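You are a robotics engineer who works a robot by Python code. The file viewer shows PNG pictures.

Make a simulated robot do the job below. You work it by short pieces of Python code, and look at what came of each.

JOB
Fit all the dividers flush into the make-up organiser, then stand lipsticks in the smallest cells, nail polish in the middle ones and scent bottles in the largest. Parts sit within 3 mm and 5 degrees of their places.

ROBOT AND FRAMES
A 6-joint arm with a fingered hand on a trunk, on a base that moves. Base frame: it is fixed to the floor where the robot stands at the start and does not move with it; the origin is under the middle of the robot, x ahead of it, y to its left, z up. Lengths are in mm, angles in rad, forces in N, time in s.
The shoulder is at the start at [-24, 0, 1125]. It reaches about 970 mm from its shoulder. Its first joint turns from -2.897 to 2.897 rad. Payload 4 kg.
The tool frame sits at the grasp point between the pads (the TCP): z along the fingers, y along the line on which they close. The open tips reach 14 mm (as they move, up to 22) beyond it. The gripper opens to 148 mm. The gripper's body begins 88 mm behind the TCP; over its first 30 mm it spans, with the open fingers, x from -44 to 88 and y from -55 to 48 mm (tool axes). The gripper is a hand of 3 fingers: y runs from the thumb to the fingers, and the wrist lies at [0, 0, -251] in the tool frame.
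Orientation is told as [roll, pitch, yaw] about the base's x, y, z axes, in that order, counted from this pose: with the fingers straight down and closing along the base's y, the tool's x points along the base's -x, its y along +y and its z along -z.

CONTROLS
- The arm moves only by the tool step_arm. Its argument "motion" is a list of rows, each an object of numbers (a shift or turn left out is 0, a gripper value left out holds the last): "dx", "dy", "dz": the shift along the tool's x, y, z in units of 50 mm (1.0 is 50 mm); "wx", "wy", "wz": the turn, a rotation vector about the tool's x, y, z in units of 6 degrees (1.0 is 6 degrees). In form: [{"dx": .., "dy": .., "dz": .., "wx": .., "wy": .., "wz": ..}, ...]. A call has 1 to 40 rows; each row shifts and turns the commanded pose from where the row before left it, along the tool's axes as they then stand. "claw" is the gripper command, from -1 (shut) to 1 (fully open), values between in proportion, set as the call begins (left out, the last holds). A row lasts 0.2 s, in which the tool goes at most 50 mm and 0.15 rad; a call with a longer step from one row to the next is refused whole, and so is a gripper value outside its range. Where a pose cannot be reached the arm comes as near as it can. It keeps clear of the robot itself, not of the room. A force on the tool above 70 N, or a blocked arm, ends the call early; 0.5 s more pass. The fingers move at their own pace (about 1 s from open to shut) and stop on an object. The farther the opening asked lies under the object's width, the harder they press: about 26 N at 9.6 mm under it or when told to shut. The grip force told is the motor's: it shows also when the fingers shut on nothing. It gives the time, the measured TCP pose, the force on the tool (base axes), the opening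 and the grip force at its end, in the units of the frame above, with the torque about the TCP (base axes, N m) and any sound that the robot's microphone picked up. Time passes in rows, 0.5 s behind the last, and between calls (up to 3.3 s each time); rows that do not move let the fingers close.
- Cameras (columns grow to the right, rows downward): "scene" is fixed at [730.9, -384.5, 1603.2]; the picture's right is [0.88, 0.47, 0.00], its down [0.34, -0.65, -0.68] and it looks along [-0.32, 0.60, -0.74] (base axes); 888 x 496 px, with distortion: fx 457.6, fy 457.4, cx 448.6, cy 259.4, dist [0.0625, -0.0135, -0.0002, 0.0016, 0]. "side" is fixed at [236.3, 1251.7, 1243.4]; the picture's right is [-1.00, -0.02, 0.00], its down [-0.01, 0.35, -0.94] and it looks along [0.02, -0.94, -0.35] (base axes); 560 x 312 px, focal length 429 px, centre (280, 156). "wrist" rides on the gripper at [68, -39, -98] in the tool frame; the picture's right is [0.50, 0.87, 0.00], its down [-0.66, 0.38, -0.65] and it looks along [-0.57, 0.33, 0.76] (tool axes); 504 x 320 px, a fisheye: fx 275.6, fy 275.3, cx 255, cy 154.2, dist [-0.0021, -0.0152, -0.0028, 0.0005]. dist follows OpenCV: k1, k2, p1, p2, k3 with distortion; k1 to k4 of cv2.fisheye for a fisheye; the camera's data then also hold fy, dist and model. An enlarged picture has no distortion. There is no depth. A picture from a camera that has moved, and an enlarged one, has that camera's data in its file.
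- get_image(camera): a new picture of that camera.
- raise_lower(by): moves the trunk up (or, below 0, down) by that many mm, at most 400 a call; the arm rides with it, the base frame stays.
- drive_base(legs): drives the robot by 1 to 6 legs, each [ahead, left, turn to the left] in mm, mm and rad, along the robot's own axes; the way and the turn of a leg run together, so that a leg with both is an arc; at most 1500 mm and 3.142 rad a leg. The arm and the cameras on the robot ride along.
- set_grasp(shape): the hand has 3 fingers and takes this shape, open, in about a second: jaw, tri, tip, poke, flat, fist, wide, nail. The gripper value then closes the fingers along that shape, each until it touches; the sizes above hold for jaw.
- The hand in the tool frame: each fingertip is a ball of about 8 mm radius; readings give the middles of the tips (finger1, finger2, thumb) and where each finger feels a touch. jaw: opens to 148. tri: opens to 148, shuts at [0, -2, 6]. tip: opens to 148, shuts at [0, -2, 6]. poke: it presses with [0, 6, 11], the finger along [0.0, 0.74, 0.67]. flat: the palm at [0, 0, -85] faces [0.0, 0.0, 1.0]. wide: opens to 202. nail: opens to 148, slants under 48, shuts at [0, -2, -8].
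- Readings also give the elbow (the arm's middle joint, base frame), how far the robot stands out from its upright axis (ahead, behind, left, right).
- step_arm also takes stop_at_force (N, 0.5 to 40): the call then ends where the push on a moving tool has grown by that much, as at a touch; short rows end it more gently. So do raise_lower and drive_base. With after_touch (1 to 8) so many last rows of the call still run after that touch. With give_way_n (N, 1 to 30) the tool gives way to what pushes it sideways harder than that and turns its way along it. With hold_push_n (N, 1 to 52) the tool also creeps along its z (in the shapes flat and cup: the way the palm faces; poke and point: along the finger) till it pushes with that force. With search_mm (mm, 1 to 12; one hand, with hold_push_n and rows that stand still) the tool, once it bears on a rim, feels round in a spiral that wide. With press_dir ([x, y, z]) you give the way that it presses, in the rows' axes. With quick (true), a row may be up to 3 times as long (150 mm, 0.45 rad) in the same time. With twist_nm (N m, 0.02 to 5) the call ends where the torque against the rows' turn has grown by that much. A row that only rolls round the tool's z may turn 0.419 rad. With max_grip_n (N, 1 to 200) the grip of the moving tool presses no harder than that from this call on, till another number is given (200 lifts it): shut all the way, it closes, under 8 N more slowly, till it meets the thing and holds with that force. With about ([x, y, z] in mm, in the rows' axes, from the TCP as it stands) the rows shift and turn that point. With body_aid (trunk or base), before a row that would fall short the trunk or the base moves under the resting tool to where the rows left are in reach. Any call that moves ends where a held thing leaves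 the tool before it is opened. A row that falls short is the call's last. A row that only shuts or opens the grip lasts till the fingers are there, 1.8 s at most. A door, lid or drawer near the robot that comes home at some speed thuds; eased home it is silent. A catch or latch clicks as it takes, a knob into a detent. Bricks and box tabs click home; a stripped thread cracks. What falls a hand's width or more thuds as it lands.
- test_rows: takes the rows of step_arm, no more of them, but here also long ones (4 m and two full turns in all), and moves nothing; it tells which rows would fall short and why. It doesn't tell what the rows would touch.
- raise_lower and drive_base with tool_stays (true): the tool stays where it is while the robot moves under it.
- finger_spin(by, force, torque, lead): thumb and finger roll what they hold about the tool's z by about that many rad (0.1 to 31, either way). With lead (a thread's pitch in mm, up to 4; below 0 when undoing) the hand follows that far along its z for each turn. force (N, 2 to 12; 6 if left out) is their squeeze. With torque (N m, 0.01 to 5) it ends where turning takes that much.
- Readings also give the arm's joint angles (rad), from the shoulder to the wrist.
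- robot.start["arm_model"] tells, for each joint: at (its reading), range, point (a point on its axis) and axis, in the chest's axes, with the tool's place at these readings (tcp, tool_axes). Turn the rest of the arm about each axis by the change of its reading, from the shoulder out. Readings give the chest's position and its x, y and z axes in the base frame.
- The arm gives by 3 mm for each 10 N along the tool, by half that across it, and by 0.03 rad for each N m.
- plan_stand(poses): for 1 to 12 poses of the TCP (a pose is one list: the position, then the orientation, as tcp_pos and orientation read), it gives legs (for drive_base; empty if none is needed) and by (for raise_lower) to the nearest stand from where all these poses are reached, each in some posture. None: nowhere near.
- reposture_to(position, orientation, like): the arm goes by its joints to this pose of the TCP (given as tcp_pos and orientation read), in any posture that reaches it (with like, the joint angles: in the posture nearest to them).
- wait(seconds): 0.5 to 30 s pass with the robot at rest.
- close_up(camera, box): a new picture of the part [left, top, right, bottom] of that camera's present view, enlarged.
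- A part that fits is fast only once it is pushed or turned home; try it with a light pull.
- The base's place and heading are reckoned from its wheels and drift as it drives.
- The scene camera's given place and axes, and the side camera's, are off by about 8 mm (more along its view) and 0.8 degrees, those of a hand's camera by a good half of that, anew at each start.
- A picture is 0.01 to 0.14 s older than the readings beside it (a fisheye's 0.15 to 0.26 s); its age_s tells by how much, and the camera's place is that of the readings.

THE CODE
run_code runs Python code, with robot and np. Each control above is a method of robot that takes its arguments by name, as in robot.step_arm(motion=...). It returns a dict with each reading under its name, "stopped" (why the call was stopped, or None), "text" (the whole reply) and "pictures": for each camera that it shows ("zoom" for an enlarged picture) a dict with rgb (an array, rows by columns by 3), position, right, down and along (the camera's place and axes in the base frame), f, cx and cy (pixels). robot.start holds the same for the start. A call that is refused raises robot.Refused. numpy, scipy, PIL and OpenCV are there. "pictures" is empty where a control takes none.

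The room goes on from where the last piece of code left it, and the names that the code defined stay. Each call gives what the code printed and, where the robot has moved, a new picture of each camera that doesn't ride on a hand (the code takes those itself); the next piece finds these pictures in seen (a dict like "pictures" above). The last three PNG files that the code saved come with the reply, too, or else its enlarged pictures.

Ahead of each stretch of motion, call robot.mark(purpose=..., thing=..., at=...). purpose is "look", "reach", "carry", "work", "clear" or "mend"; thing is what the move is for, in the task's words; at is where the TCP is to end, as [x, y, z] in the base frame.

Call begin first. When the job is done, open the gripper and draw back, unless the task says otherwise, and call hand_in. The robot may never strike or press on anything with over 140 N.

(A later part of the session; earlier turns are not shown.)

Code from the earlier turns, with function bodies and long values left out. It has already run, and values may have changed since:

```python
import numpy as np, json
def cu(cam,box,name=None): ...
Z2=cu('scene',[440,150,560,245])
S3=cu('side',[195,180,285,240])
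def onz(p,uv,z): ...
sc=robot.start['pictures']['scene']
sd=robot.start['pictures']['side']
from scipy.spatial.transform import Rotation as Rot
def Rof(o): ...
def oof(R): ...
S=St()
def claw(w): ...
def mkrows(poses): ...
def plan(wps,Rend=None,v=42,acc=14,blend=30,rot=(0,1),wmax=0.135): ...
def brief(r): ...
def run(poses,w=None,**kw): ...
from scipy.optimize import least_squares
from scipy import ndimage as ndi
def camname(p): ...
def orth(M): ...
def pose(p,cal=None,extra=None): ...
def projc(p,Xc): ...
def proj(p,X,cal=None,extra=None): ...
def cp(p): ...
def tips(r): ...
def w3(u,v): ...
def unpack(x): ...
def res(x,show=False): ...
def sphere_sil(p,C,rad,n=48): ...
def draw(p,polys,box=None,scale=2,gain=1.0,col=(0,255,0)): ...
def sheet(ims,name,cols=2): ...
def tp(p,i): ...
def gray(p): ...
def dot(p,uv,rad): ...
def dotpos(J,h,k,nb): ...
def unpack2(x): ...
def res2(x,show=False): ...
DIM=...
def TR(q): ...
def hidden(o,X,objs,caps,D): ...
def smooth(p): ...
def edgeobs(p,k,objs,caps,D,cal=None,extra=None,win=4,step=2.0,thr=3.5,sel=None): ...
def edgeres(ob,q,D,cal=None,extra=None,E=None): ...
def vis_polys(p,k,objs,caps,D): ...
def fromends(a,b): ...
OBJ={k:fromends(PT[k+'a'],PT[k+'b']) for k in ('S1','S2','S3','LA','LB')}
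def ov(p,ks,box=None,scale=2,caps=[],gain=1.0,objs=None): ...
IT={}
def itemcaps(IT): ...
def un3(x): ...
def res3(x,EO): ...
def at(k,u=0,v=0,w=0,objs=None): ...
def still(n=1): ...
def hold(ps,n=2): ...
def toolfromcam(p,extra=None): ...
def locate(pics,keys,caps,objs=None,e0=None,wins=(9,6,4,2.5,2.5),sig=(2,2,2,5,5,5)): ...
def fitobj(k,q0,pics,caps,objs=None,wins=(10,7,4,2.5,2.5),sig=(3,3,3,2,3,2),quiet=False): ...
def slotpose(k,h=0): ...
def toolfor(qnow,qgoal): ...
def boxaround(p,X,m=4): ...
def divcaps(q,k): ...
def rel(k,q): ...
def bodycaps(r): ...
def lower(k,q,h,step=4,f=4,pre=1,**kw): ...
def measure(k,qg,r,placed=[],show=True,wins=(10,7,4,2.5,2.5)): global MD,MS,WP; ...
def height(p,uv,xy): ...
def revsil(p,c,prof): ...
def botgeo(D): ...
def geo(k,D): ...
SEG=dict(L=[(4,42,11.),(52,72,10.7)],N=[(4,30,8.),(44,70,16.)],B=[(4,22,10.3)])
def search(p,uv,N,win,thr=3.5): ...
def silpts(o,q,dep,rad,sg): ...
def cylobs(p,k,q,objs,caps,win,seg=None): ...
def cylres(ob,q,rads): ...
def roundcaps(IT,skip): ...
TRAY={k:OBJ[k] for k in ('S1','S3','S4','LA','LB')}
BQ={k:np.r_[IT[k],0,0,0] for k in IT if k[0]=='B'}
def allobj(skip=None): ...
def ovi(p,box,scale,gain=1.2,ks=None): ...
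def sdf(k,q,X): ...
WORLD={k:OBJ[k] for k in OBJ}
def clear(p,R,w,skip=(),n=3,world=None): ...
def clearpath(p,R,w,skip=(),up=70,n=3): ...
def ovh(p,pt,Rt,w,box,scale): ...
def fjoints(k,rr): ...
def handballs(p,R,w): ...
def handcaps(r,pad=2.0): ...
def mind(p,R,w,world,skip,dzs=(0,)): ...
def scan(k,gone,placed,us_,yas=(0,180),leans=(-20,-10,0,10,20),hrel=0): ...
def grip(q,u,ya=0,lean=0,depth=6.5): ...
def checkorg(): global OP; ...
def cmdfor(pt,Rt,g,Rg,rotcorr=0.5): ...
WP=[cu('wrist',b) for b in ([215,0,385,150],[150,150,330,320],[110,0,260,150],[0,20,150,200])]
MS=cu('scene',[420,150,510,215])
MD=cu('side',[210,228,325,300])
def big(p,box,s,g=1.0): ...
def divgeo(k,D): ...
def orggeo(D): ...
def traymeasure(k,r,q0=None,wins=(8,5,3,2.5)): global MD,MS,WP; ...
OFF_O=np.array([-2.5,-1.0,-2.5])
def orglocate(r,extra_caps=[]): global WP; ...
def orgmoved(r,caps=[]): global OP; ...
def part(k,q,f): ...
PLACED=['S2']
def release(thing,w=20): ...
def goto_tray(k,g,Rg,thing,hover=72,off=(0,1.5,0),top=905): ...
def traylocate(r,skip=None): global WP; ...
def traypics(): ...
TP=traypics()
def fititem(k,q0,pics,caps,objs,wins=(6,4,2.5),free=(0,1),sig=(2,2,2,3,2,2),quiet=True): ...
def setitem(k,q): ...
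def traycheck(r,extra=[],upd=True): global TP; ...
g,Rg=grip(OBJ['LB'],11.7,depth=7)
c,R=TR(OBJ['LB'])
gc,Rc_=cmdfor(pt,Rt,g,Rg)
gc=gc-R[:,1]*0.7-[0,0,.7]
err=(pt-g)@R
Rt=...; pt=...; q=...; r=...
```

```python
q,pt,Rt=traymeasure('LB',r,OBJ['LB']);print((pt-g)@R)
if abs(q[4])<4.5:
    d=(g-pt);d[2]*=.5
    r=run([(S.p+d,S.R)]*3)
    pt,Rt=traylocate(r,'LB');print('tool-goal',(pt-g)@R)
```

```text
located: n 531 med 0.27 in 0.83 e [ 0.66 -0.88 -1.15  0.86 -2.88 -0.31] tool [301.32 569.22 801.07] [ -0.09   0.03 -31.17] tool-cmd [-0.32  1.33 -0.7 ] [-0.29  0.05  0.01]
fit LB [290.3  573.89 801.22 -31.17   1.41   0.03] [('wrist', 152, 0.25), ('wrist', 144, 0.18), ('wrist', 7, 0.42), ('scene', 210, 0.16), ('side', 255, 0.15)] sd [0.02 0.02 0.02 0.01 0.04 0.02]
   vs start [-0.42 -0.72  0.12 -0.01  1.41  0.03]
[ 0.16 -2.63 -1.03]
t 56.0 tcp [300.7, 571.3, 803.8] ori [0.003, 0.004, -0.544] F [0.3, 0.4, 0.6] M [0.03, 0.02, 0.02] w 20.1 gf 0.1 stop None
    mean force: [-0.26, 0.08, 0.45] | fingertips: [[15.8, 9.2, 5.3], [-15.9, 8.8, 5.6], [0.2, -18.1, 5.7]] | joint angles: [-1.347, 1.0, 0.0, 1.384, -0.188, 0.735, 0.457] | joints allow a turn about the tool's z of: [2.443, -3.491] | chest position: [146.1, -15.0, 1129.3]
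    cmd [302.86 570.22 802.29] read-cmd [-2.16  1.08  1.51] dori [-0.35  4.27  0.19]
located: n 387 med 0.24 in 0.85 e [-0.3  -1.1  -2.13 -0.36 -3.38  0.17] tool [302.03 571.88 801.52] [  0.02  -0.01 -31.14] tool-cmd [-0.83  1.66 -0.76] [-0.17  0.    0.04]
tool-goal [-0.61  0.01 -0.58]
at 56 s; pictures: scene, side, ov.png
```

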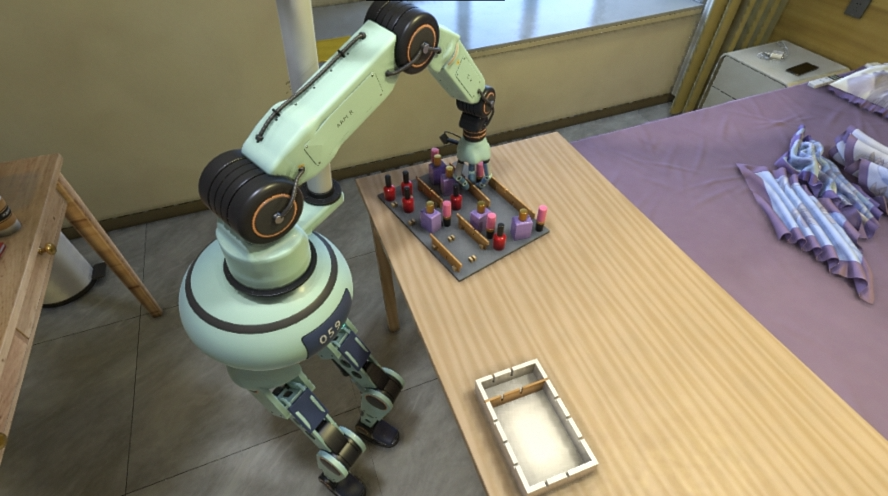

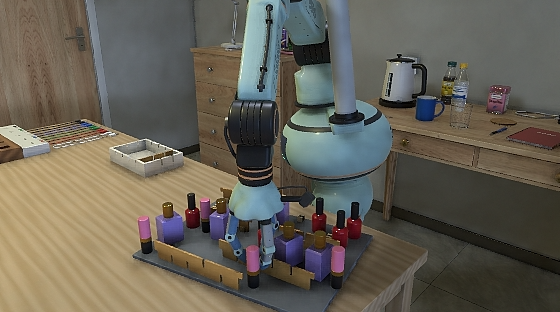

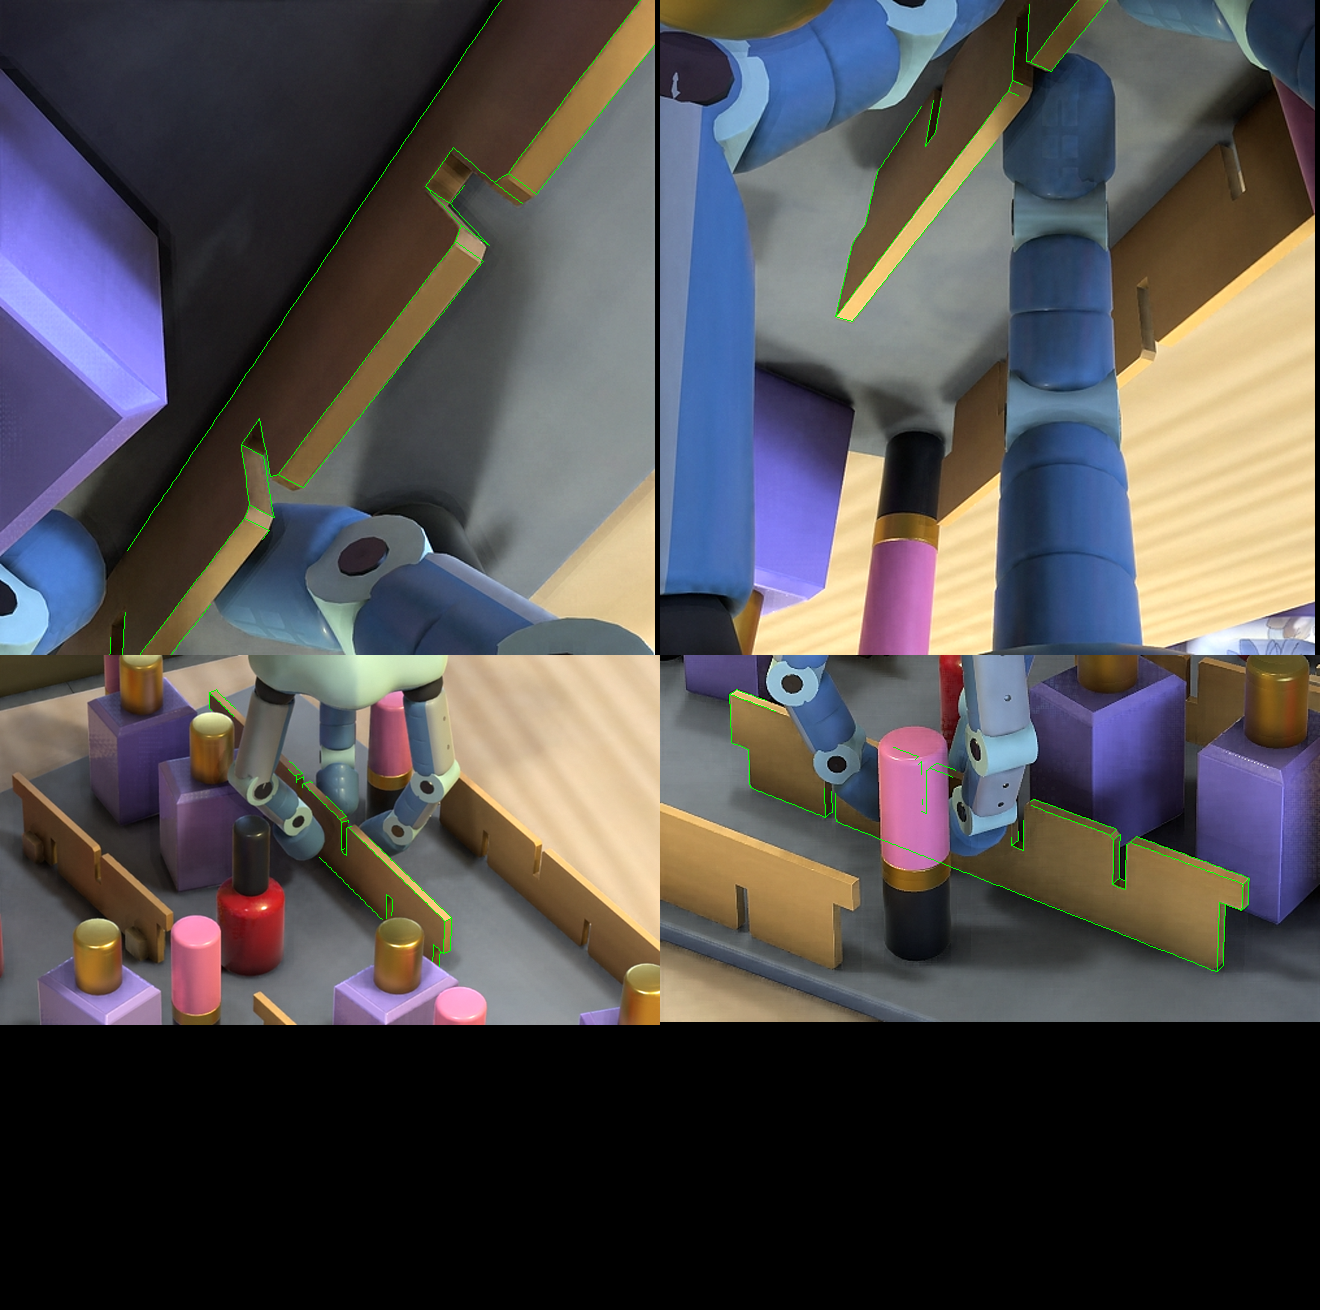

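```python
def plan(wps,Rend=None,v=42,acc=14,blend=30,rot=(0,1),wmax=0.135,turn=None):
    P=[S.p.copy()]+[np.array(w,float) for w in wps]; pts=[P[0]];bl=np.broadcast_to(blend,(max(1,len(P)-2),))
    for i in range(1,len(P)-1):
        a,b=P[i-1]-P[i],P[i+1]-P[i];la,lb=np.linalg.norm(a),np.linalg.norm(b)
        ka=min(bl[i-1],la*(0.95 if i==1 else .5));kb=min(bl[i-1]*1.6,lb*(0.95 if i==len(P)-2 else .5))
        if i==len(P)-2 and len(P)>3: ka=min(bl[i-1]*1.6,la*.5);kb=min(bl[i-1],lb*.95)
        for t in np.linspace(0,1,15): pts.append(P[i]+(1-t)**2*a/la*ka+t*t*b/lb*kb)
    pts.append(P[-1]);pts=np.array(pts)
    s=np.r_[0,np.cumsum(np.linalg.norm(np.diff(pts,axis=0),axis=1))];L=max(s[-1],1e-6)
    Rend=S.R if Rend is None else Rend
    ya=oof(S.R);yb=oof(Rend);dy=yb-ya;dy[2]=(dy[2]+np.pi)%(2*np.pi)-np.pi
    if turn is not None: dy[2]+=2*np.pi*np.round((np.radians(turn)-dy[2])/(2*np.pi))
    if max(rot)>1: rot=(rot[0]/L,1-rot[1]/L)      # given in mm from the start and before the end
    u=np.linspace(0,1,2001);f=np.clip((u-rot[0])/(rot[1]-rot[0]),0,1);f=0.7*f+0.3*f*f*(3-2*f)
    ss=u*L;vv=np.minimum(v,np.sqrt(2*acc*np.minimum(ss,L-ss))+1.5)
    dt=np.maximum(np.diff(ss)/(0.5*(vv[1:]+vv[:-1])),np.diff(f)*np.linalg.norm(dy)/wmax)
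    dt=np.maximum(dt,ndi.gaussian_filter1d(dt,60,mode='nearest'))
    T=np.r_[0,np.cumsum(dt)];N=max(1,int(np.ceil(T[-1])))
    uu=np.interp(np.arange(1,N+1)/N*T[-1],T,u)
    return [(np.array([np.interp(x*L,s,pts[:,j]) for j in range(3)]),Rof(ya+dy*np.interp(x,u,f))) for x in uu]
def runlong(ps,**kw):
    t=robot.test_rows(motion=mkrows(ps[:40]))['text'];assert t.startswith('every row'),t
    r=run(ps[:40],**kw)
    if len(ps)>40 and not r['stopped']: kw.pop('w',None);r=run(ps[40:],**kw)
    return r
r=run(still(1),w=0,max_grip_n=15);r=run(still(1))
q,pt,Rt=traymeasure('LB',r,OBJ['LB']+[0,0,1,0,3,0],wins=(12,8,5,3,2.5))
def carrydiv(k,q,pt,thing,turn=None,h=43,top=915):
    qc=q.copy();qc[:3]+=(S.p-pt)+OFF_O        # where it would be for this command, with the arm's offset at the organiser
    pg,Rg=toolfor(qc,slotpose(k,h));lift=top-S.p[2]
    ps=hold(plan([[S.p[0],S.p[1],top],[pg[0],pg[1],max(pg[2]+35,top-25)],pg],Rg,rot=(lift-12,25),blend=(22,28),acc=9,turn=turn,wmax=.145),3)
    print(len(ps),pg,np.degrees(oof(Rg)));robot.mark(purpose='carry',thing=thing,at=pg.tolist());return ps
OFF_O=np.array([-2.8,-0.4,-2.3])
ps=carrydiv('LB',q,pt,'long divider with three notches up',turn=-190)
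print(robot.test_rows(motion=mkrows(ps[:40]))['text']);print(np.array([np.r_[p,np.degrees(oof(R_)[2])] for p,R_ in ps])[::2])
```

```text
t 57.1 tcp [300.7, 571.3, 803.7] ori [0.003, 0.004, -0.544] F [-0.2, 0.3, 0.6] M [0.01, 0.01, -0.03] w 2.1 gf 14.6 stop None
    mean force: [0.0, -0.19, 0.26] | fingertips: [[7.2, 4.9, 5.9], [-6.6, 4.9, 5.6], [0.7, -11.0, 6.4]] | touch: [[4.9, 0.3, 6.0], [-5.2, -0.1, 6.0], [0.2, -4.3, 6.1]] | joint angles: [-1.347, 1.0, 0.0, 1.384, -0.188, 0.735, 0.457] | joints allow a turn about the tool's z of: [2.443, -3.491] | chest position: [146.2, -14.9, 1129.3]
    cmd [302.86 570.22 802.29] read-cmd [-2.16  1.08  1.41] dori [-0.35  4.27  0.19]
t 57.7 tcp [300.7, 571.3, 803.6] ori [0.003, 0.004, -0.544] F [-0.4, 0.4, 0.2] M [0.01, 0.01, 0.0] w 1.9 gf 15.0 stop None
    mean force: [-0.22, -0.16, 0.06] | fingertips: [[5.6, 4.5, 5.0], [-5.5, 5.2, 5.1], [-0.8, -9.9, 5.8]] | touch: [[3.5, 2.1, 4.9], -, [0.3, -5.0, 5.6]] | joint angles: [-1.347, 1.0, 0.0, 1.384, -0.188, 0.735, 0.457] | joints allow a turn about the tool's z of: [2.443, -3.491] | chest position: [146.2, -14.9, 1129.3]
    cmd [302.86 570.22 802.29] read-cmd [-2.16  1.08  1.31] dori [-0.35  4.27  0.19]
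located: n 510 med 0.21 in 0.82 e [-0.08 -1.06 -1.09 -0.35 -1.83 -0.34] tool [302.09 571.87 802.22] [ -0.04   0.07 -31.16] tool-cmd [-0.77  1.66 -0.07] [-0.23  0.08  0.02]
fit LB [290.79 574.85 801.81 -31.28   2.54  -0.35] [('wrist', 131, 0.28), ('wrist', 73, 0.17), ('wrist', 5, 0.41), ('scene', 175, 0.22), ('side', 295, 0.17)] sd [0.03 0.02 0.02 0.01 0.04 0.02]
   vs start [ 0.07  0.24  0.71 -0.12  2.54 -0.35]
38 [666.29 -18.71 846.52] [ -2.35   0.34 138.76]
every row is in reach
fingertips at the last pose, as now bent (base frame): [[664.0, -26.0, 840.0], [656.0, -19.0, 840.0], [670.0, -11.0, 839.0]]
[[ 302.86  570.22  807.06  -31.18]
 [ 302.86  570.22  820.03  -31.18]
 [ 302.86  570.22  843.67  -31.18]
 [ 304.75  567.15  904.61  -31.64]
 [ 343.11  505.    912.23  -47.97]
 [ 377.24  449.69  909.88  -64.54]
 [ 408.22  399.49  907.75  -81.11]
 [ 437.42  352.17  905.74  -97.68]
 [ 465.67  306.4   903.8  -114.25]
 [ 493.54  261.24  901.88 -130.82]
 [ 521.55  215.84  899.96 -147.39]
 [ 550.24  169.34  897.98 -163.96]
 [ 580.31  120.62  895.91  179.47]
 [ 612.81   67.95  893.68  162.9 ]
 [ 648.01   10.91  890.83  147.05]
 [ 665.06  -16.71  873.33  139.17]
 [ 666.29  -18.71  857.14  138.76]
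 [ 666.29  -18.71  846.52  138.76]
 [ 666.29  -18.71  846.52  138.76]]
at 58 s; pictures: scene, side, ov.png
```

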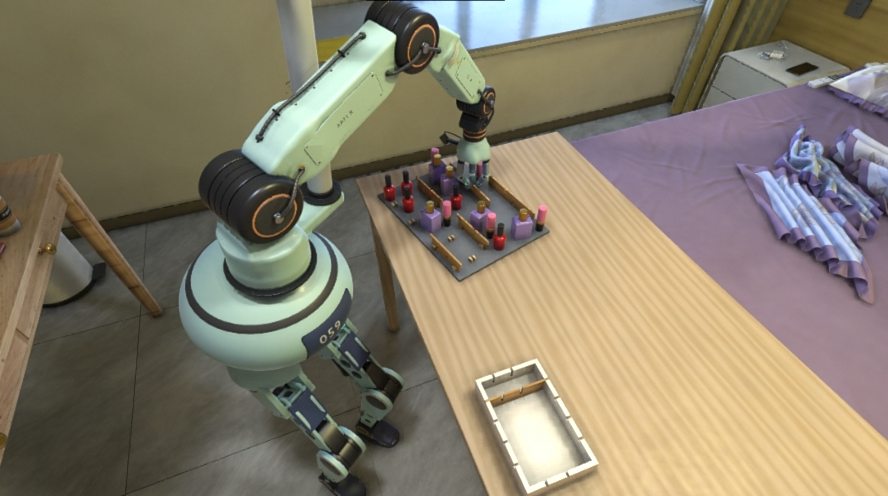

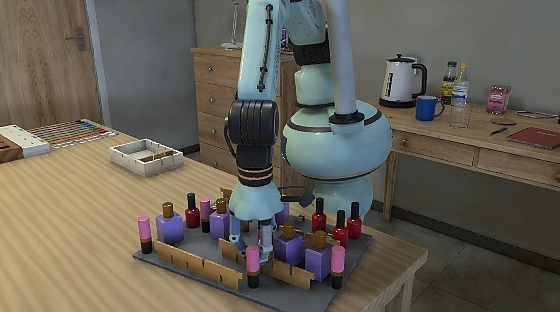

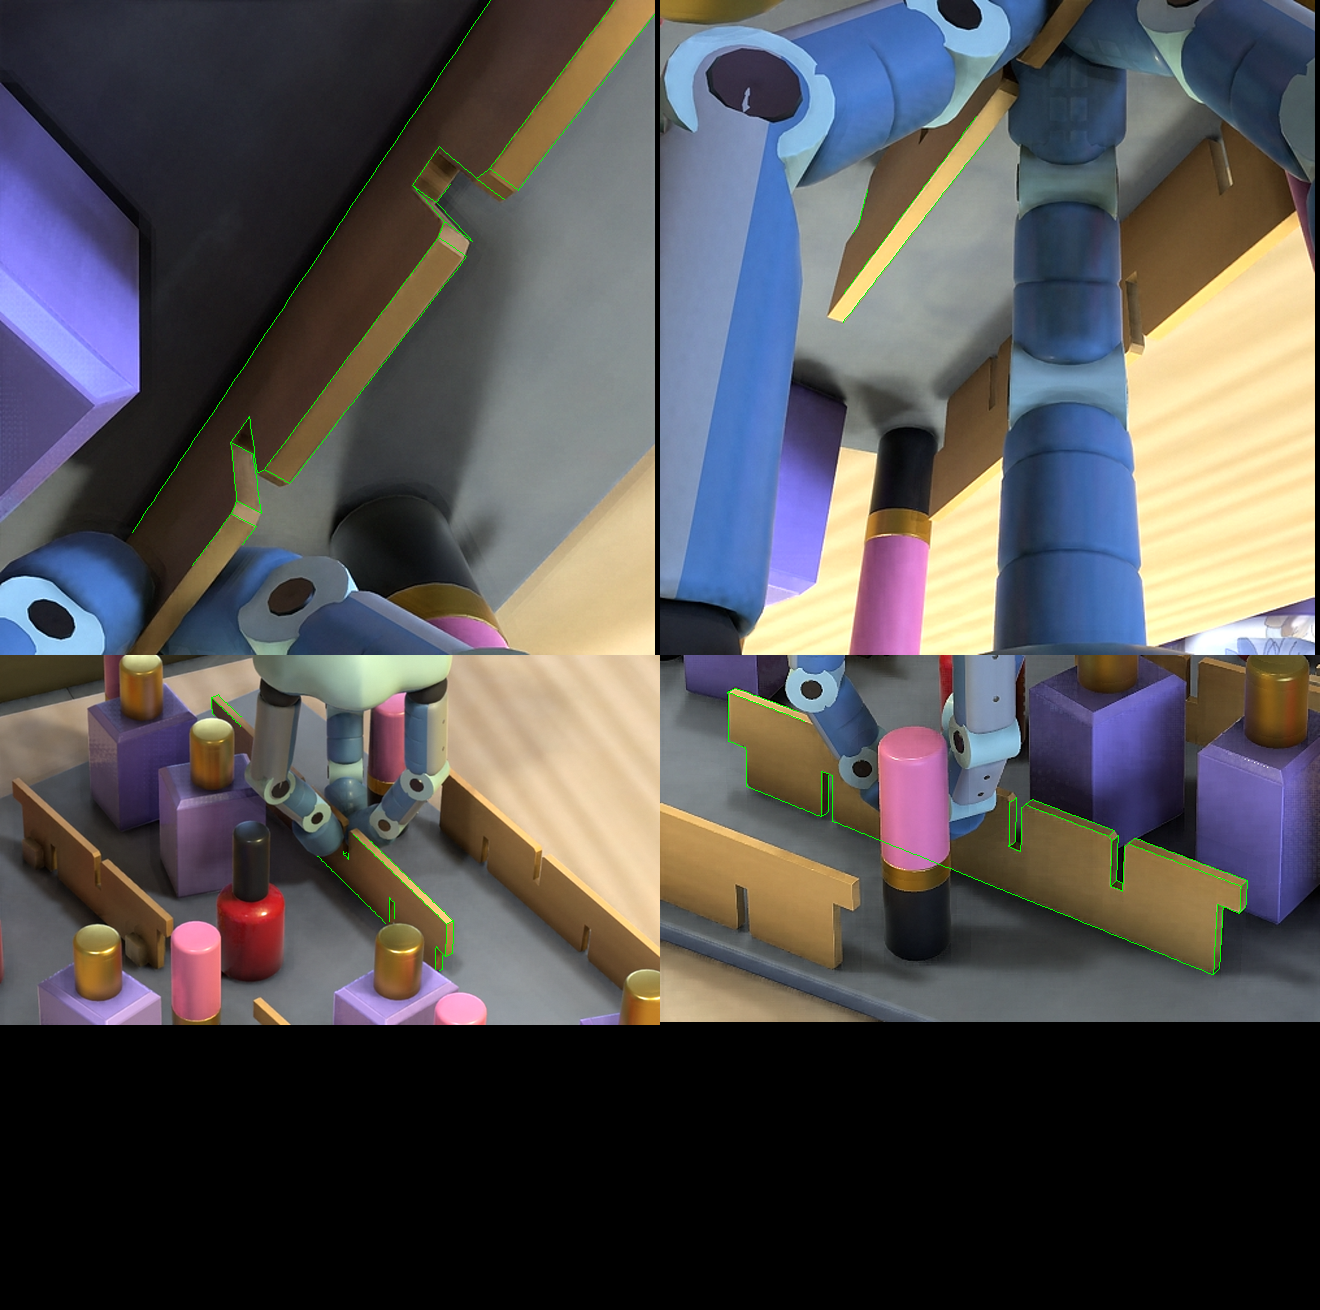

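```python
r=runlong(ps);del TRAY['LB'];del WORLD['LB']
qg=slotpose('LB',43);print(orgmoved(r,divcaps(qg,'LB')))
q=measure('LB',qg,r,PLACED,wins=(16,11,7,4,2.5,2.5))
```

```text
t 65.4 tcp [664.5, -20.3, 844.0] ori [-0.039, 0.001, 2.423] F [0.5, -0.1, 0.0] M [-0.01, -0.02, 0.01] w 2.1 gf 15.3 stop None
    mean force: [0.08, 0.19, -0.37] | fingertips: [[5.6, 4.5, 5.0], [-5.5, 5.2, 5.1], [-0.8, -9.9, 5.8]] | touch: [-, -, [0.6, -5.7, 5.9]] | joint angles: [0.021, 0.6, 0.0, 1.895, 0.07, 0.489, 2.203] | joints allow a turn about the tool's z of: [0.698, -5.236] | chest position: [146.2, -14.9, 1129.3]
    cmd [666.29 -18.71 846.52] read-cmd [-1.79 -1.59 -2.52] dori [ 2.01 -4.9   1.21]
[-0.    0.03  0.    0.01 -0.   -0.  ]
located: n 452 med 0.33 in 0.84 e [ 1.4   1.02 -1.53 -5.02  3.89  1.93] tool [664.1  -19.37 844.66] [ -2.12  -0.01 138.96] tool-cmd [-2.19 -0.66 -1.86] [ 0.23 -0.35  0.2 ]
fit LB [680.64 -24.35 843.66 138.32   7.49  -1.04] [('wrist', 76, 0.04), ('wrist', 13, 0.14), ('wrist', 4, 0.03), ('wrist', 40, 0.18), ('scene', 99, 0.22), ('side', 127, 0.25)] sd [0.03 0.03 0.04 0.02 0.04 0.04]
   in slot frame: centre [-1.1  -0.   42.53] angles [-0.35  7.49 -1.04] lower corners [-97.72   5.29   5.07] [96.88  4.08  8.62]
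at 65 s; pictures: scene, side, ov.png
```

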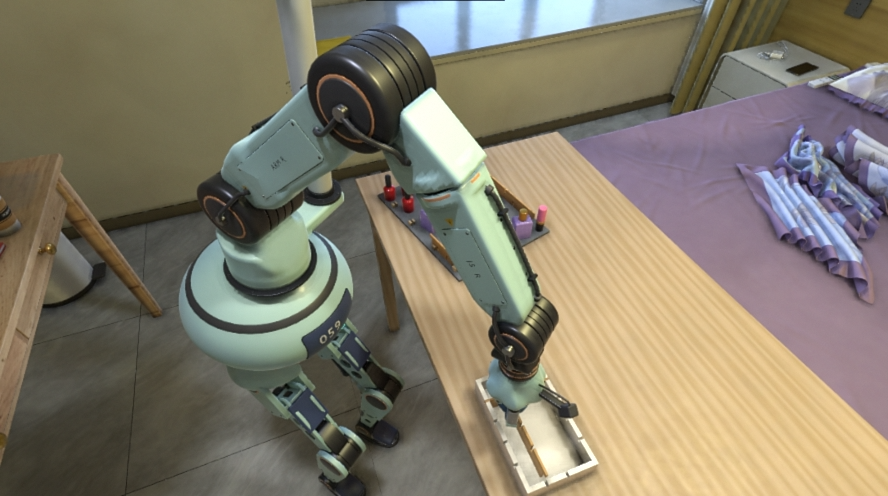

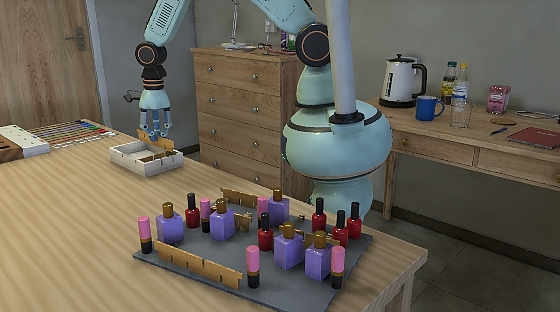

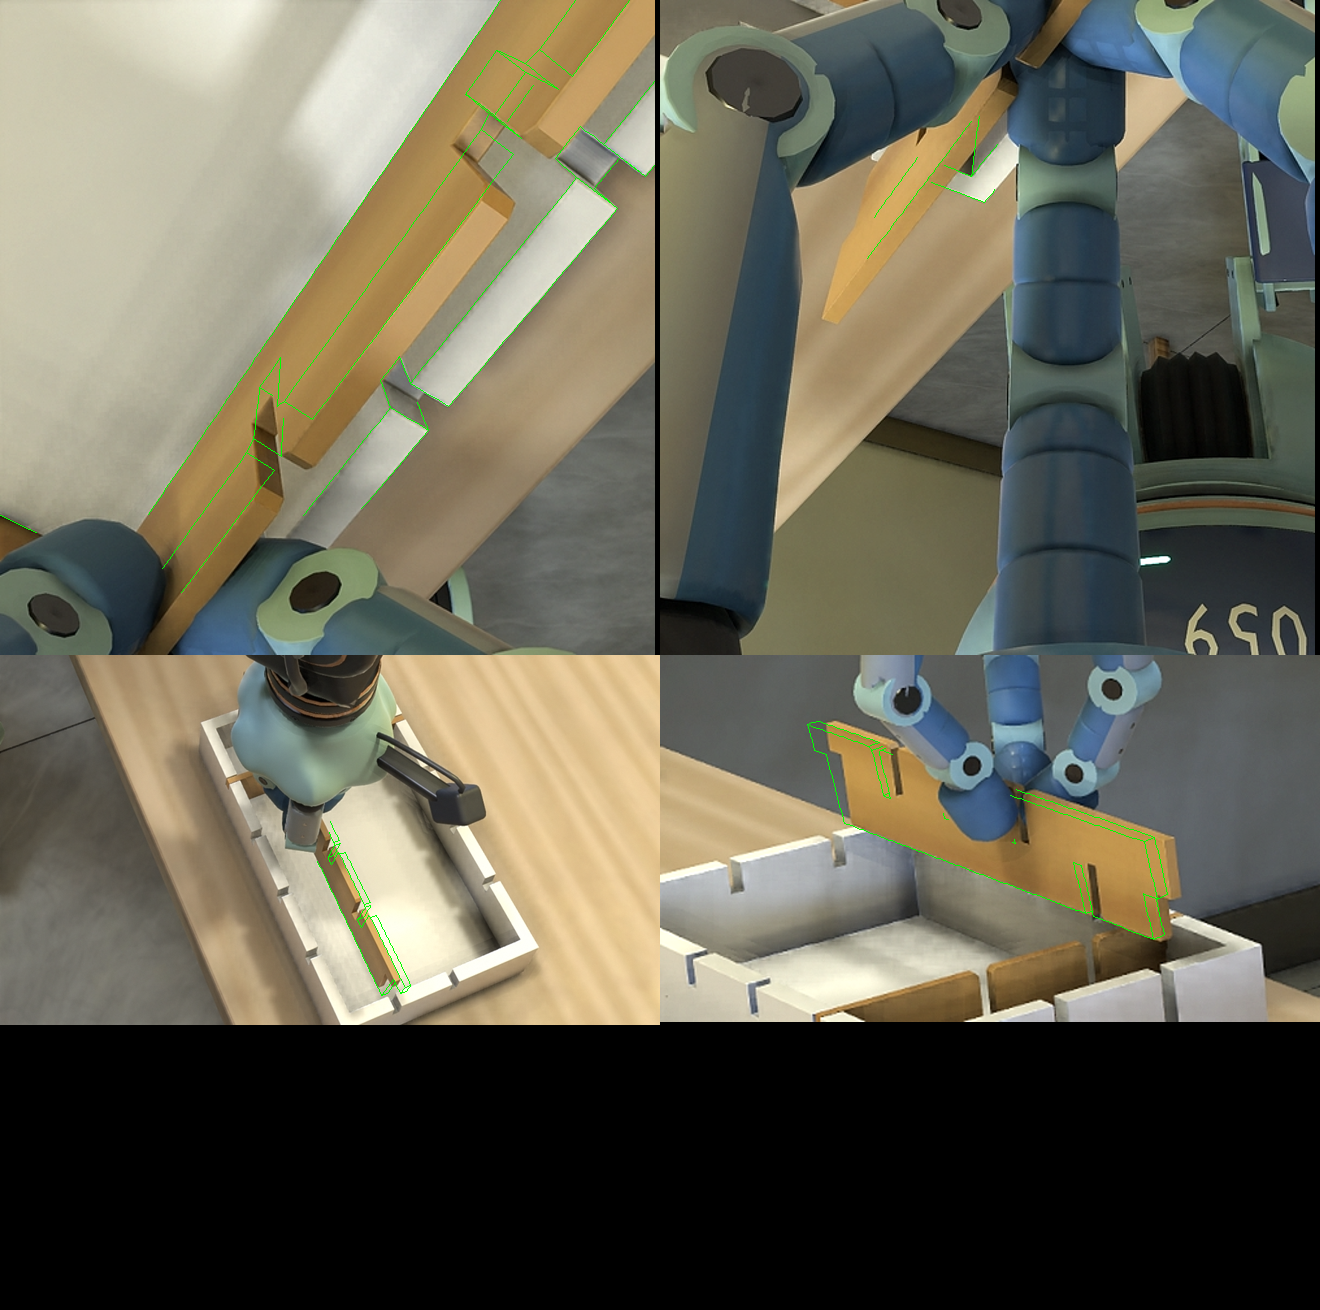

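```python
def inhand(q,pt,Rt):
    c,R=TR(q);S.inh=(Rt.T@(c-pt),Rt.T@R)
def heldpose(pt,Rt):
    e=np.degrees(Rot.from_matrix(Rt@S.inh[1]).as_euler('xyz'));return np.r_[pt+Rt@S.inh[0],e[2],e[0],e[1]]
inhand(np.array([290.79,574.85,801.81,-31.28,2.54,-0.35]),pt,Rt)
def measure(k,r,show=True,wins=(8,5,3,2.5,2.5)):
    global WP,MS,MD
    hc=handcaps(r);qg=heldpose(np.array(r['tcp_pos']),Rof(r['orientation']));dc=divcaps(qg,k)
    orgmoved(r,dc);oo={j:OBJ[j] for j in ['O']+PLACED}
    WP=[cu('wrist',b) for b in ([215,10,375,150],[150,150,330,320],[110,0,260,150],[330,0,480,150])]
    pt,Rt=locate(WP,list(oo),hc+dc,objs=oo,wins=(14,9,6,4,2.5,2.5));qg=heldpose(pt,Rt)
    c,R=TR(qg);a=DIM['al'] if k[0]=='L' else DIM['as_']
    bx=lambda p,u0,u1:boxaround(p,np.array([c+R@[u,0,w] for u in (u0,u1) for w in (0,-40)]),6)
    MS=[cu('scene',bx(sc,*u)) for u in ([(-a,0),(0,a)] if k[0]=='L' else [(-a,a)])];MD=cu('side',bx(sd,-a,a))
    q=fitobj(k,qg,WP+MS+[MD],[hc]*4+[hc+bodycaps(r)]*len(MS)+[hc],oo,wins=wins);q[3]=slotpose(k)[3]+(q[3]-slotpose(k)[3]+180)%360-180
    d=q-qg;d[3]=(d[3]+180)%360-180;print('   vs in-hand guess',d);rel(k,q);inhand(q,pt,Rt);S.tool=(pt,Rt)
    if show:
        o2=dict(oo);o2[k]=q
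        sheet([ov(WP[0],list(o2),None,1.3,hc,1.3,o2),ov(WP[1],list(o2),None,1.3,hc,1.3,o2),ov(MS[0],[k],None,660/888,hc+bodycaps(r),1,o2),ov(MD,[k],None,660/560,hc,1.2,o2)],'ov.png')
    return q
def carrydiv(k,q,pt,Rt,thing,turn=None,h=43,top=915):
    inhand(q,pt,Rt);qc=q.copy();qc[:3]+=(S.p-pt)
    pg,Rg=toolfor(qc,slotpose(k,h));pg=pg-OFF_O;lift=top-S.p[2]
    ps=hold(plan([[S.p[0],S.p[1],top],[pg[0],pg[1],max(pg[2]+35,top-25)],pg],Rg,rot=(lift-12,25),blend=(22,28),acc=9,turn=turn,wmax=.145),3)
    print(len(ps),pg,np.degrees(oof(Rg)));robot.mark(purpose='carry',thing=thing,at=pg.tolist());return ps
q=measure('LB',r)
```

```text
located: n 369 med 0.21 in 0.9 e [ 1.12  0.72 -1.57 -3.7   2.86  0.89] tool [663.94 -19.44 844.56] [ -2.22  -0.01 138.9 ] tool-cmd [-2.35 -0.74 -1.97] [ 0.13 -0.35  0.14]
fit LB [674.4  -24.22 843.94 138.33   1.06  -0.93] [('wrist', 131, 0.33), ('wrist', 46, 0.17), ('wrist', 4, 0.07), ('wrist', 91, 0.33), ('scene', 175, 0.35), ('scene', 17, 0.59), ('side', 247, 0.23)] sd [0.02 0.02 0.03 0.01 0.03 0.02]
   vs in-hand guess [-0.17  0.1  -0.32 -0.47  0.7  -0.49]
   in slot frame: centre [ 3.67  4.01 42.81] angles [-0.34  1.06 -0.93] lower corners [-93.04   5.25   5.25] [101.56   4.1    8.4 ]
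at 65 s; pictures: ov.png
```

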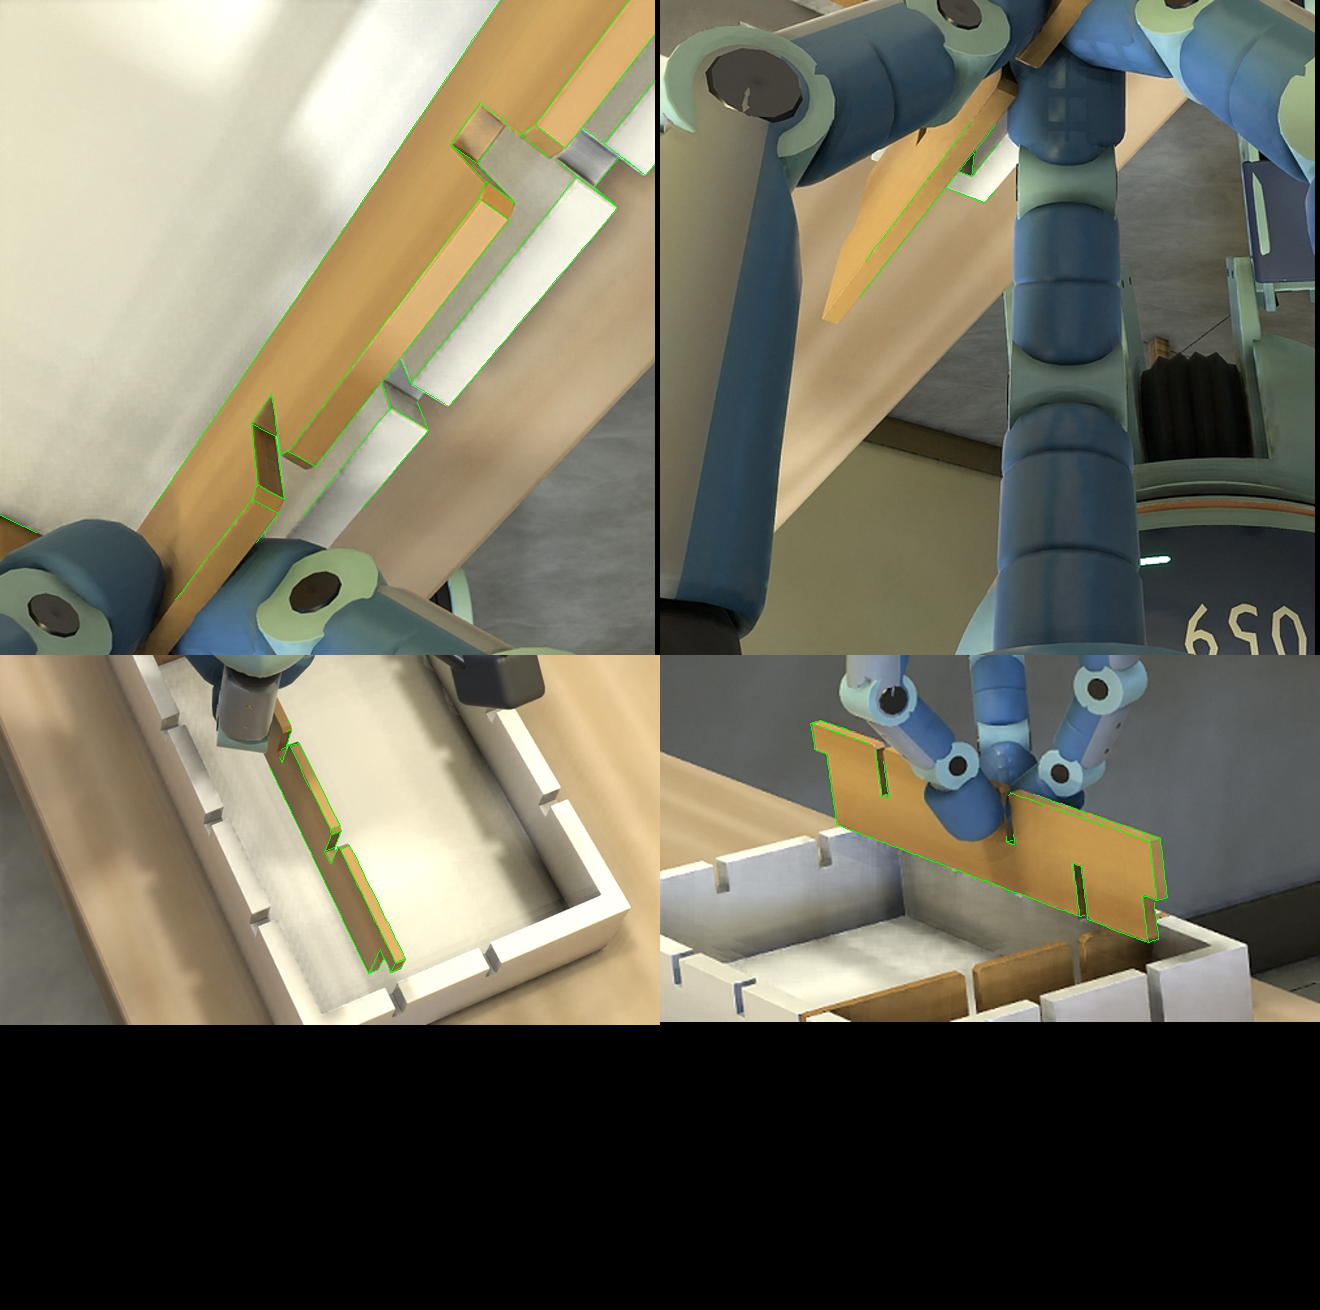

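```python
p0,Rg=toolfor(q,slotpose('LB',38.5))
r=run(hold(plan([p0+[0,0,3],p0],Rg,v=4,acc=3,blend=2,rot=(0,.6)),2));q=measure('LB',r,show=False)
```

```text
t 66.5 tcp [668.9, -19.5, 840.9] ori [-0.061, 0.016, 2.422] F [0.6, 0.1, -0.3] M [0.01, 0.01, 0.02] w 2.1 gf 14.1 stop None
    mean force: [-0.48, -0.02, -0.15] | fingertips: [[5.6, 4.5, 5.0], [-5.5, 5.2, 5.1], [-0.8, -9.9, 5.8]] | touch: [-, -, [0.0, -4.6, 5.8]] | joint angles: [0.024, 0.609, 0.0, 1.899, 0.089, 0.45, 2.183] | joints allow a turn about the tool's z of: [0.698, -5.061] | chest position: [146.1, -14.9, 1129.3]
    cmd [671.61 -18.17 842.03] read-cmd [-2.71 -1.33 -1.13] dori [-1.62 -6.21 -5.33]
located: n 450 med 0.33 in 0.82 e [ 2.23  1.86 -0.62 -4.93  3.74 -0.14] tool [669.4  -19.33 839.99] [ -3.36   0.93 138.94] tool-cmd [-2.21 -1.15 -2.04] [ 0.04 -0.34 -0.14]
fit LB [679.81 -24.11 839.54 138.33  -0.11  -0.07] [('wrist', 127, 0.16), ('wrist', 45, 0.31), ('wrist', 5, 0.01), ('wrist', 89, 0.25), ('scene', 184, 0.19), ('scene', 28, 0.1), ('side', 257, 0.24)] sd [0.02 0.02 0.02 0.01 0.03 0.02]
   vs in-hand guess [-0.06 -0.02 -0.08 -0.06 -0.02 -0.08]
   in slot frame: centre [-0.31  0.36 38.41] angles [-0.34 -0.11 -0.07] lower corners [-97.59   0.87   2.3 ] [97.04 -0.29  2.53]
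at 67 s; pictures: scene, side, 269_zoom.png, 270_zoom.png, 271_zoom.png
```

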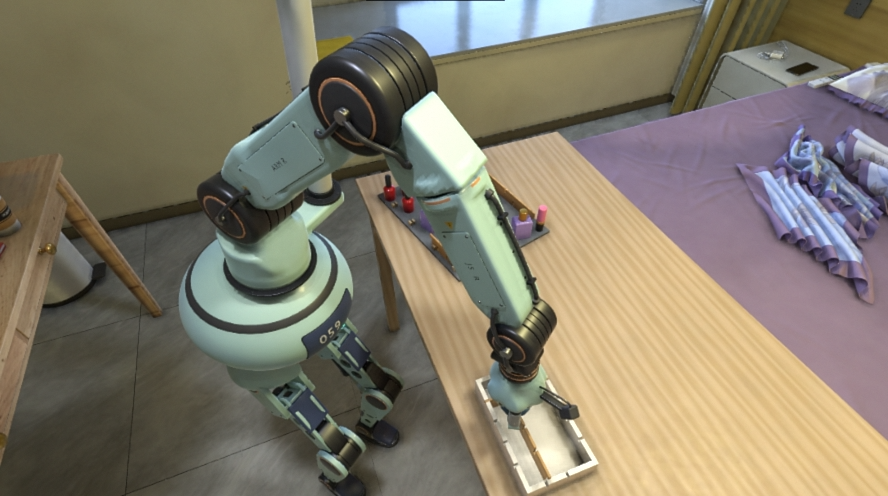

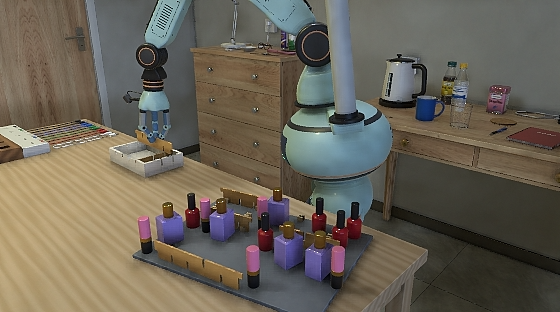

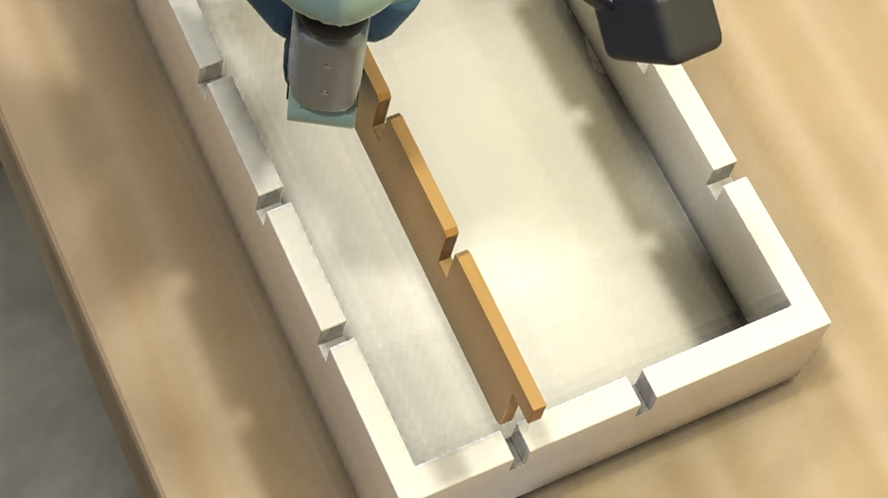

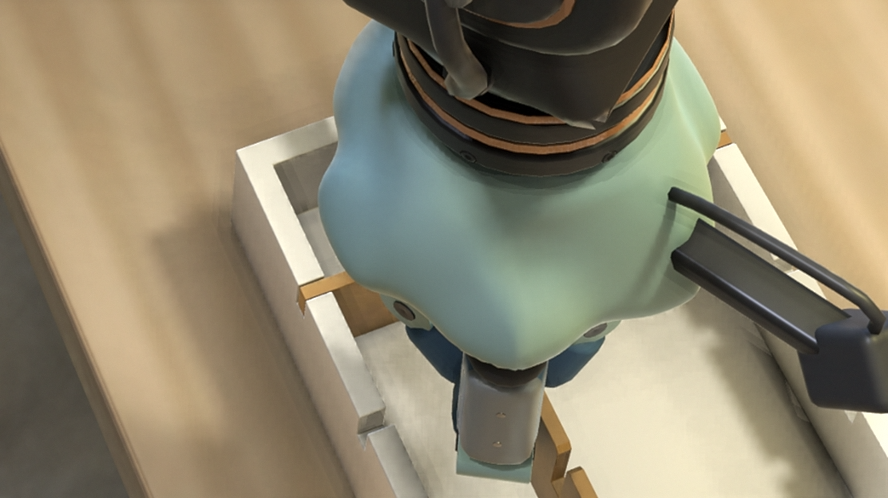

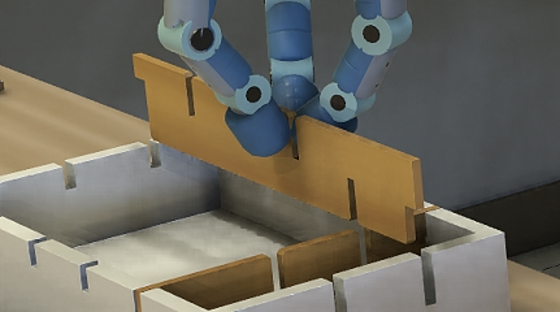

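```python
qq=part('LB',q,.7);qq[3]=q[3]
r=lower('LB',qq,22.5,step=3,f=4)
q=measure('LB',r,show=False)
```

```text
t 68.5 tcp [668.5, -18.4, 825.0] ori [-0.061, 0.017, 2.431] F [0.0, -0.5, -0.8] M [0.03, 0.0, 0.01] w 2.1 gf 15.3 stop None
    mean force: [-0.22, -0.08, -0.15] | fingertips: [[5.6, 4.5, 5.0], [-5.5, 5.2, 5.1], [-0.8, -9.9, 5.8]] | touch: [-, -, [0.1, -4.8, 5.4]] | joint angles: [0.023, 0.644, 0.0, 1.894, 0.096, 0.421, 2.168] | joints allow a turn about the tool's z of: [0.698, -5.061] | chest position: [146.1, -14.9, 1129.3]
    cmd [671.58 -17.88 826.11] read-cmd [-3.08 -0.52 -1.11] dori [-3.03 -6.03 -2.38]
located: n 422 med 0.37 in 0.8 e [ 2.98  1.63 -1.12 -6.15  4.92 -0.05] tool [669.32 -18.51 824.43] [ -3.27   0.95 139.41] tool-cmd [-2.26 -0.62 -1.68] [ 0.05 -0.37 -0.01]
fit LB [679.71 -23.22 823.93 138.79  -0.07  -0.11] [('wrist', 130, 0.19), ('wrist', 44, 0.57), ('wrist', 5, 0.04), ('wrist', 89, 0.35), ('scene', 181, 0.18), ('scene', 27, 0.28), ('side', 209, 0.35)] sd [0.02 0.02 0.03 0.02 0.03 0.03]
   vs in-hand guess [-0.05 -0.02 -0.05 -0.   -0.06 -0.06]
   in slot frame: centre [ 0.34 -0.24 22.81] angles [ 0.12 -0.07 -0.11] lower corners [-96.9   -0.49 -13.39] [ 97.73  -0.08 -13.  ]
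at 69 s; pictures: scene, side, 281_zoom.png, 282_zoom.png, 283_zoom.png
```

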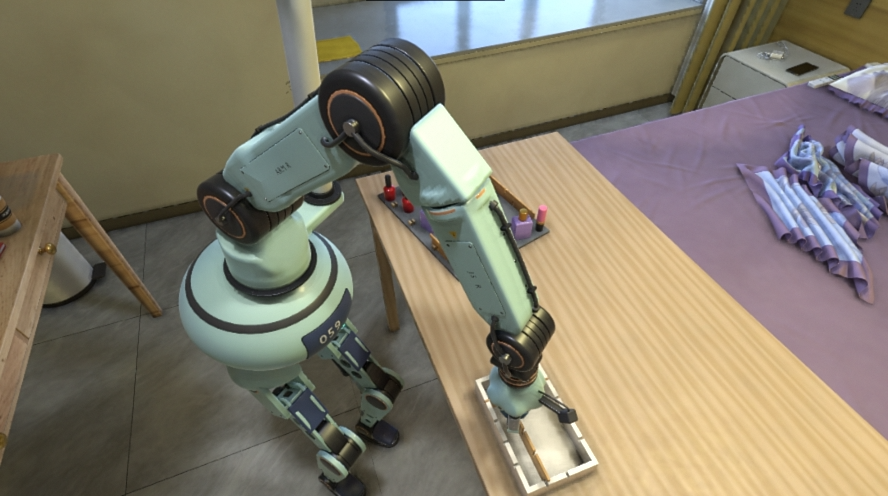

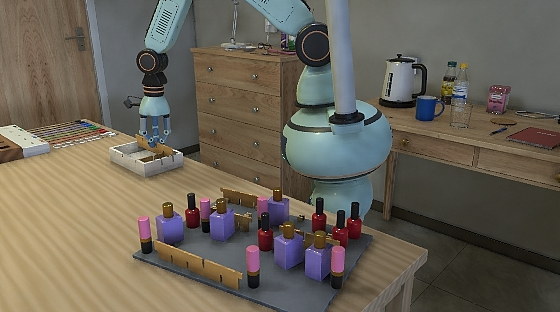

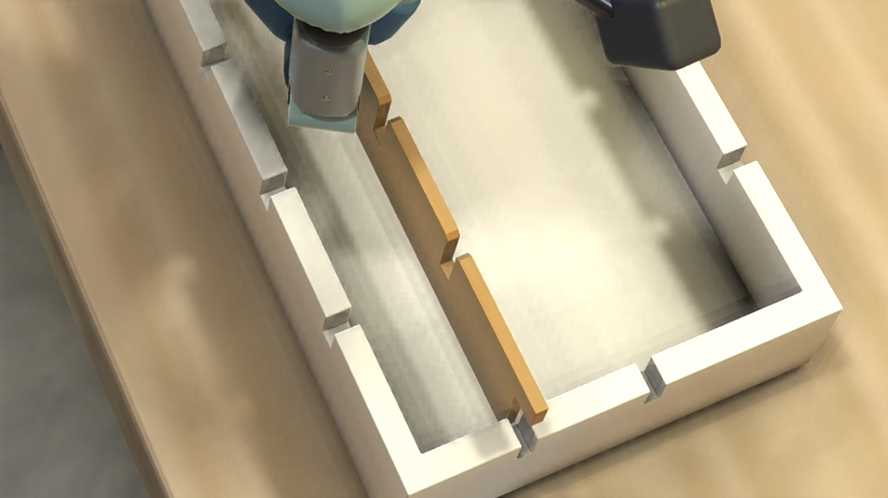

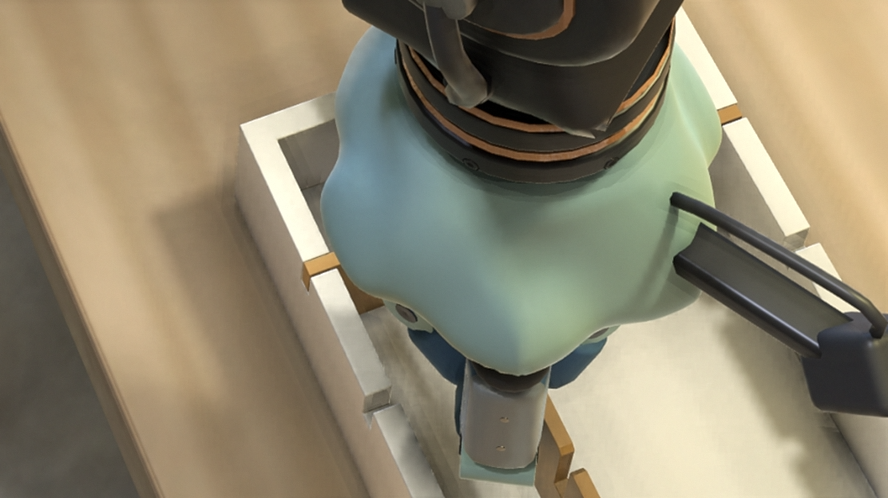

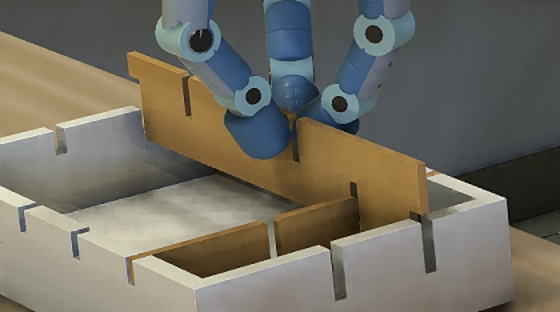

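```python
qq=part('LB',q,.6);qq[3:]=slotpose('LB')[3:]
r=lower('LB',qq,0.6,step=2.5,f=4)
q=measure('LB',r,show=False)
print(mind(*S.tool,16,WORLD,[]),mind(*S.tool,20,WORLD,[]))
```

```text
t 70.3 tcp [669.6, -18.2, 817.7] ori [-0.061, 0.017, 2.431] F [0.8, -1.2, 1.4] M [-0.03, -0.03, -0.03] w 2.5 gf 15.3 stop stopped in row 7: the force on the tool changed by as much as was asked; the commanded pose now lies on the row's line, as far along as the tool got
    fingertips: [[5.6, 4.5, 5.0], [-5.5, 5.2, 5.1], [-0.8, -9.9, 5.8]] | touch: [-, -, [-1.3, -5.8, 6.4]] | joint angles: [0.021, 0.663, 0.0, 1.888, 0.098, 0.407, 2.166] | joints allow a turn about the tool's z of: [0.873, -5.061] | chest position: [146.2, -15.1, 1129.3] | stopped in row 7: the force on the tool changed by as much as was asked; the commanded pose now lies on the row's line, as far along as the tool got
    cmd [671.63 -18.13 803.9 ] read-cmd [-2.03 -0.07 13.8 ] dori [-3.03 -6.03 -2.38]
located: n 357 med 0.33 in 0.77 e [ 2.    0.93 -0.84 -6.03  5.84 -0.49] tool [670.12 -18.48 815.75] [ -3.28   0.92 139.36] tool-cmd [ 0.52 -0.28 -1.95] [ 0.04 -0.4  -0.06]
fit LB [680.98 -23.3  815.43 139.47  -0.25  -2.  ] [('wrist', 124, 0.42), ('wrist', 50, 0.48), ('wrist', 6, 0.09), ('wrist', 81, 0.31), ('scene', 169, 0.52), ('scene', 25, 0.19), ('side', 203, 0.62)] sd [0.02 0.02 0.04 0.02 0.04 0.03]
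   vs in-hand guess [ 0.47 -0.09  0.18  0.73 -0.17 -1.86]
   in slot frame: centre [-0.66 -1.02 14.3 ] angles [ 0.8  -0.25 -2.  ] lower corners [-96.65  -2.52 -25.08] [ 97.85   0.19 -18.28]
[(8.4, 'O', 'f2.0'), (17.4, 'S2', 'f2.0')] [(7.6, 'O', 'f2.0'), (16.3, 'S2', 'f2.0')]
at 70 s; pictures: scene, side, 293_zoom.png, 294_zoom.png, 295_zoom.png
```

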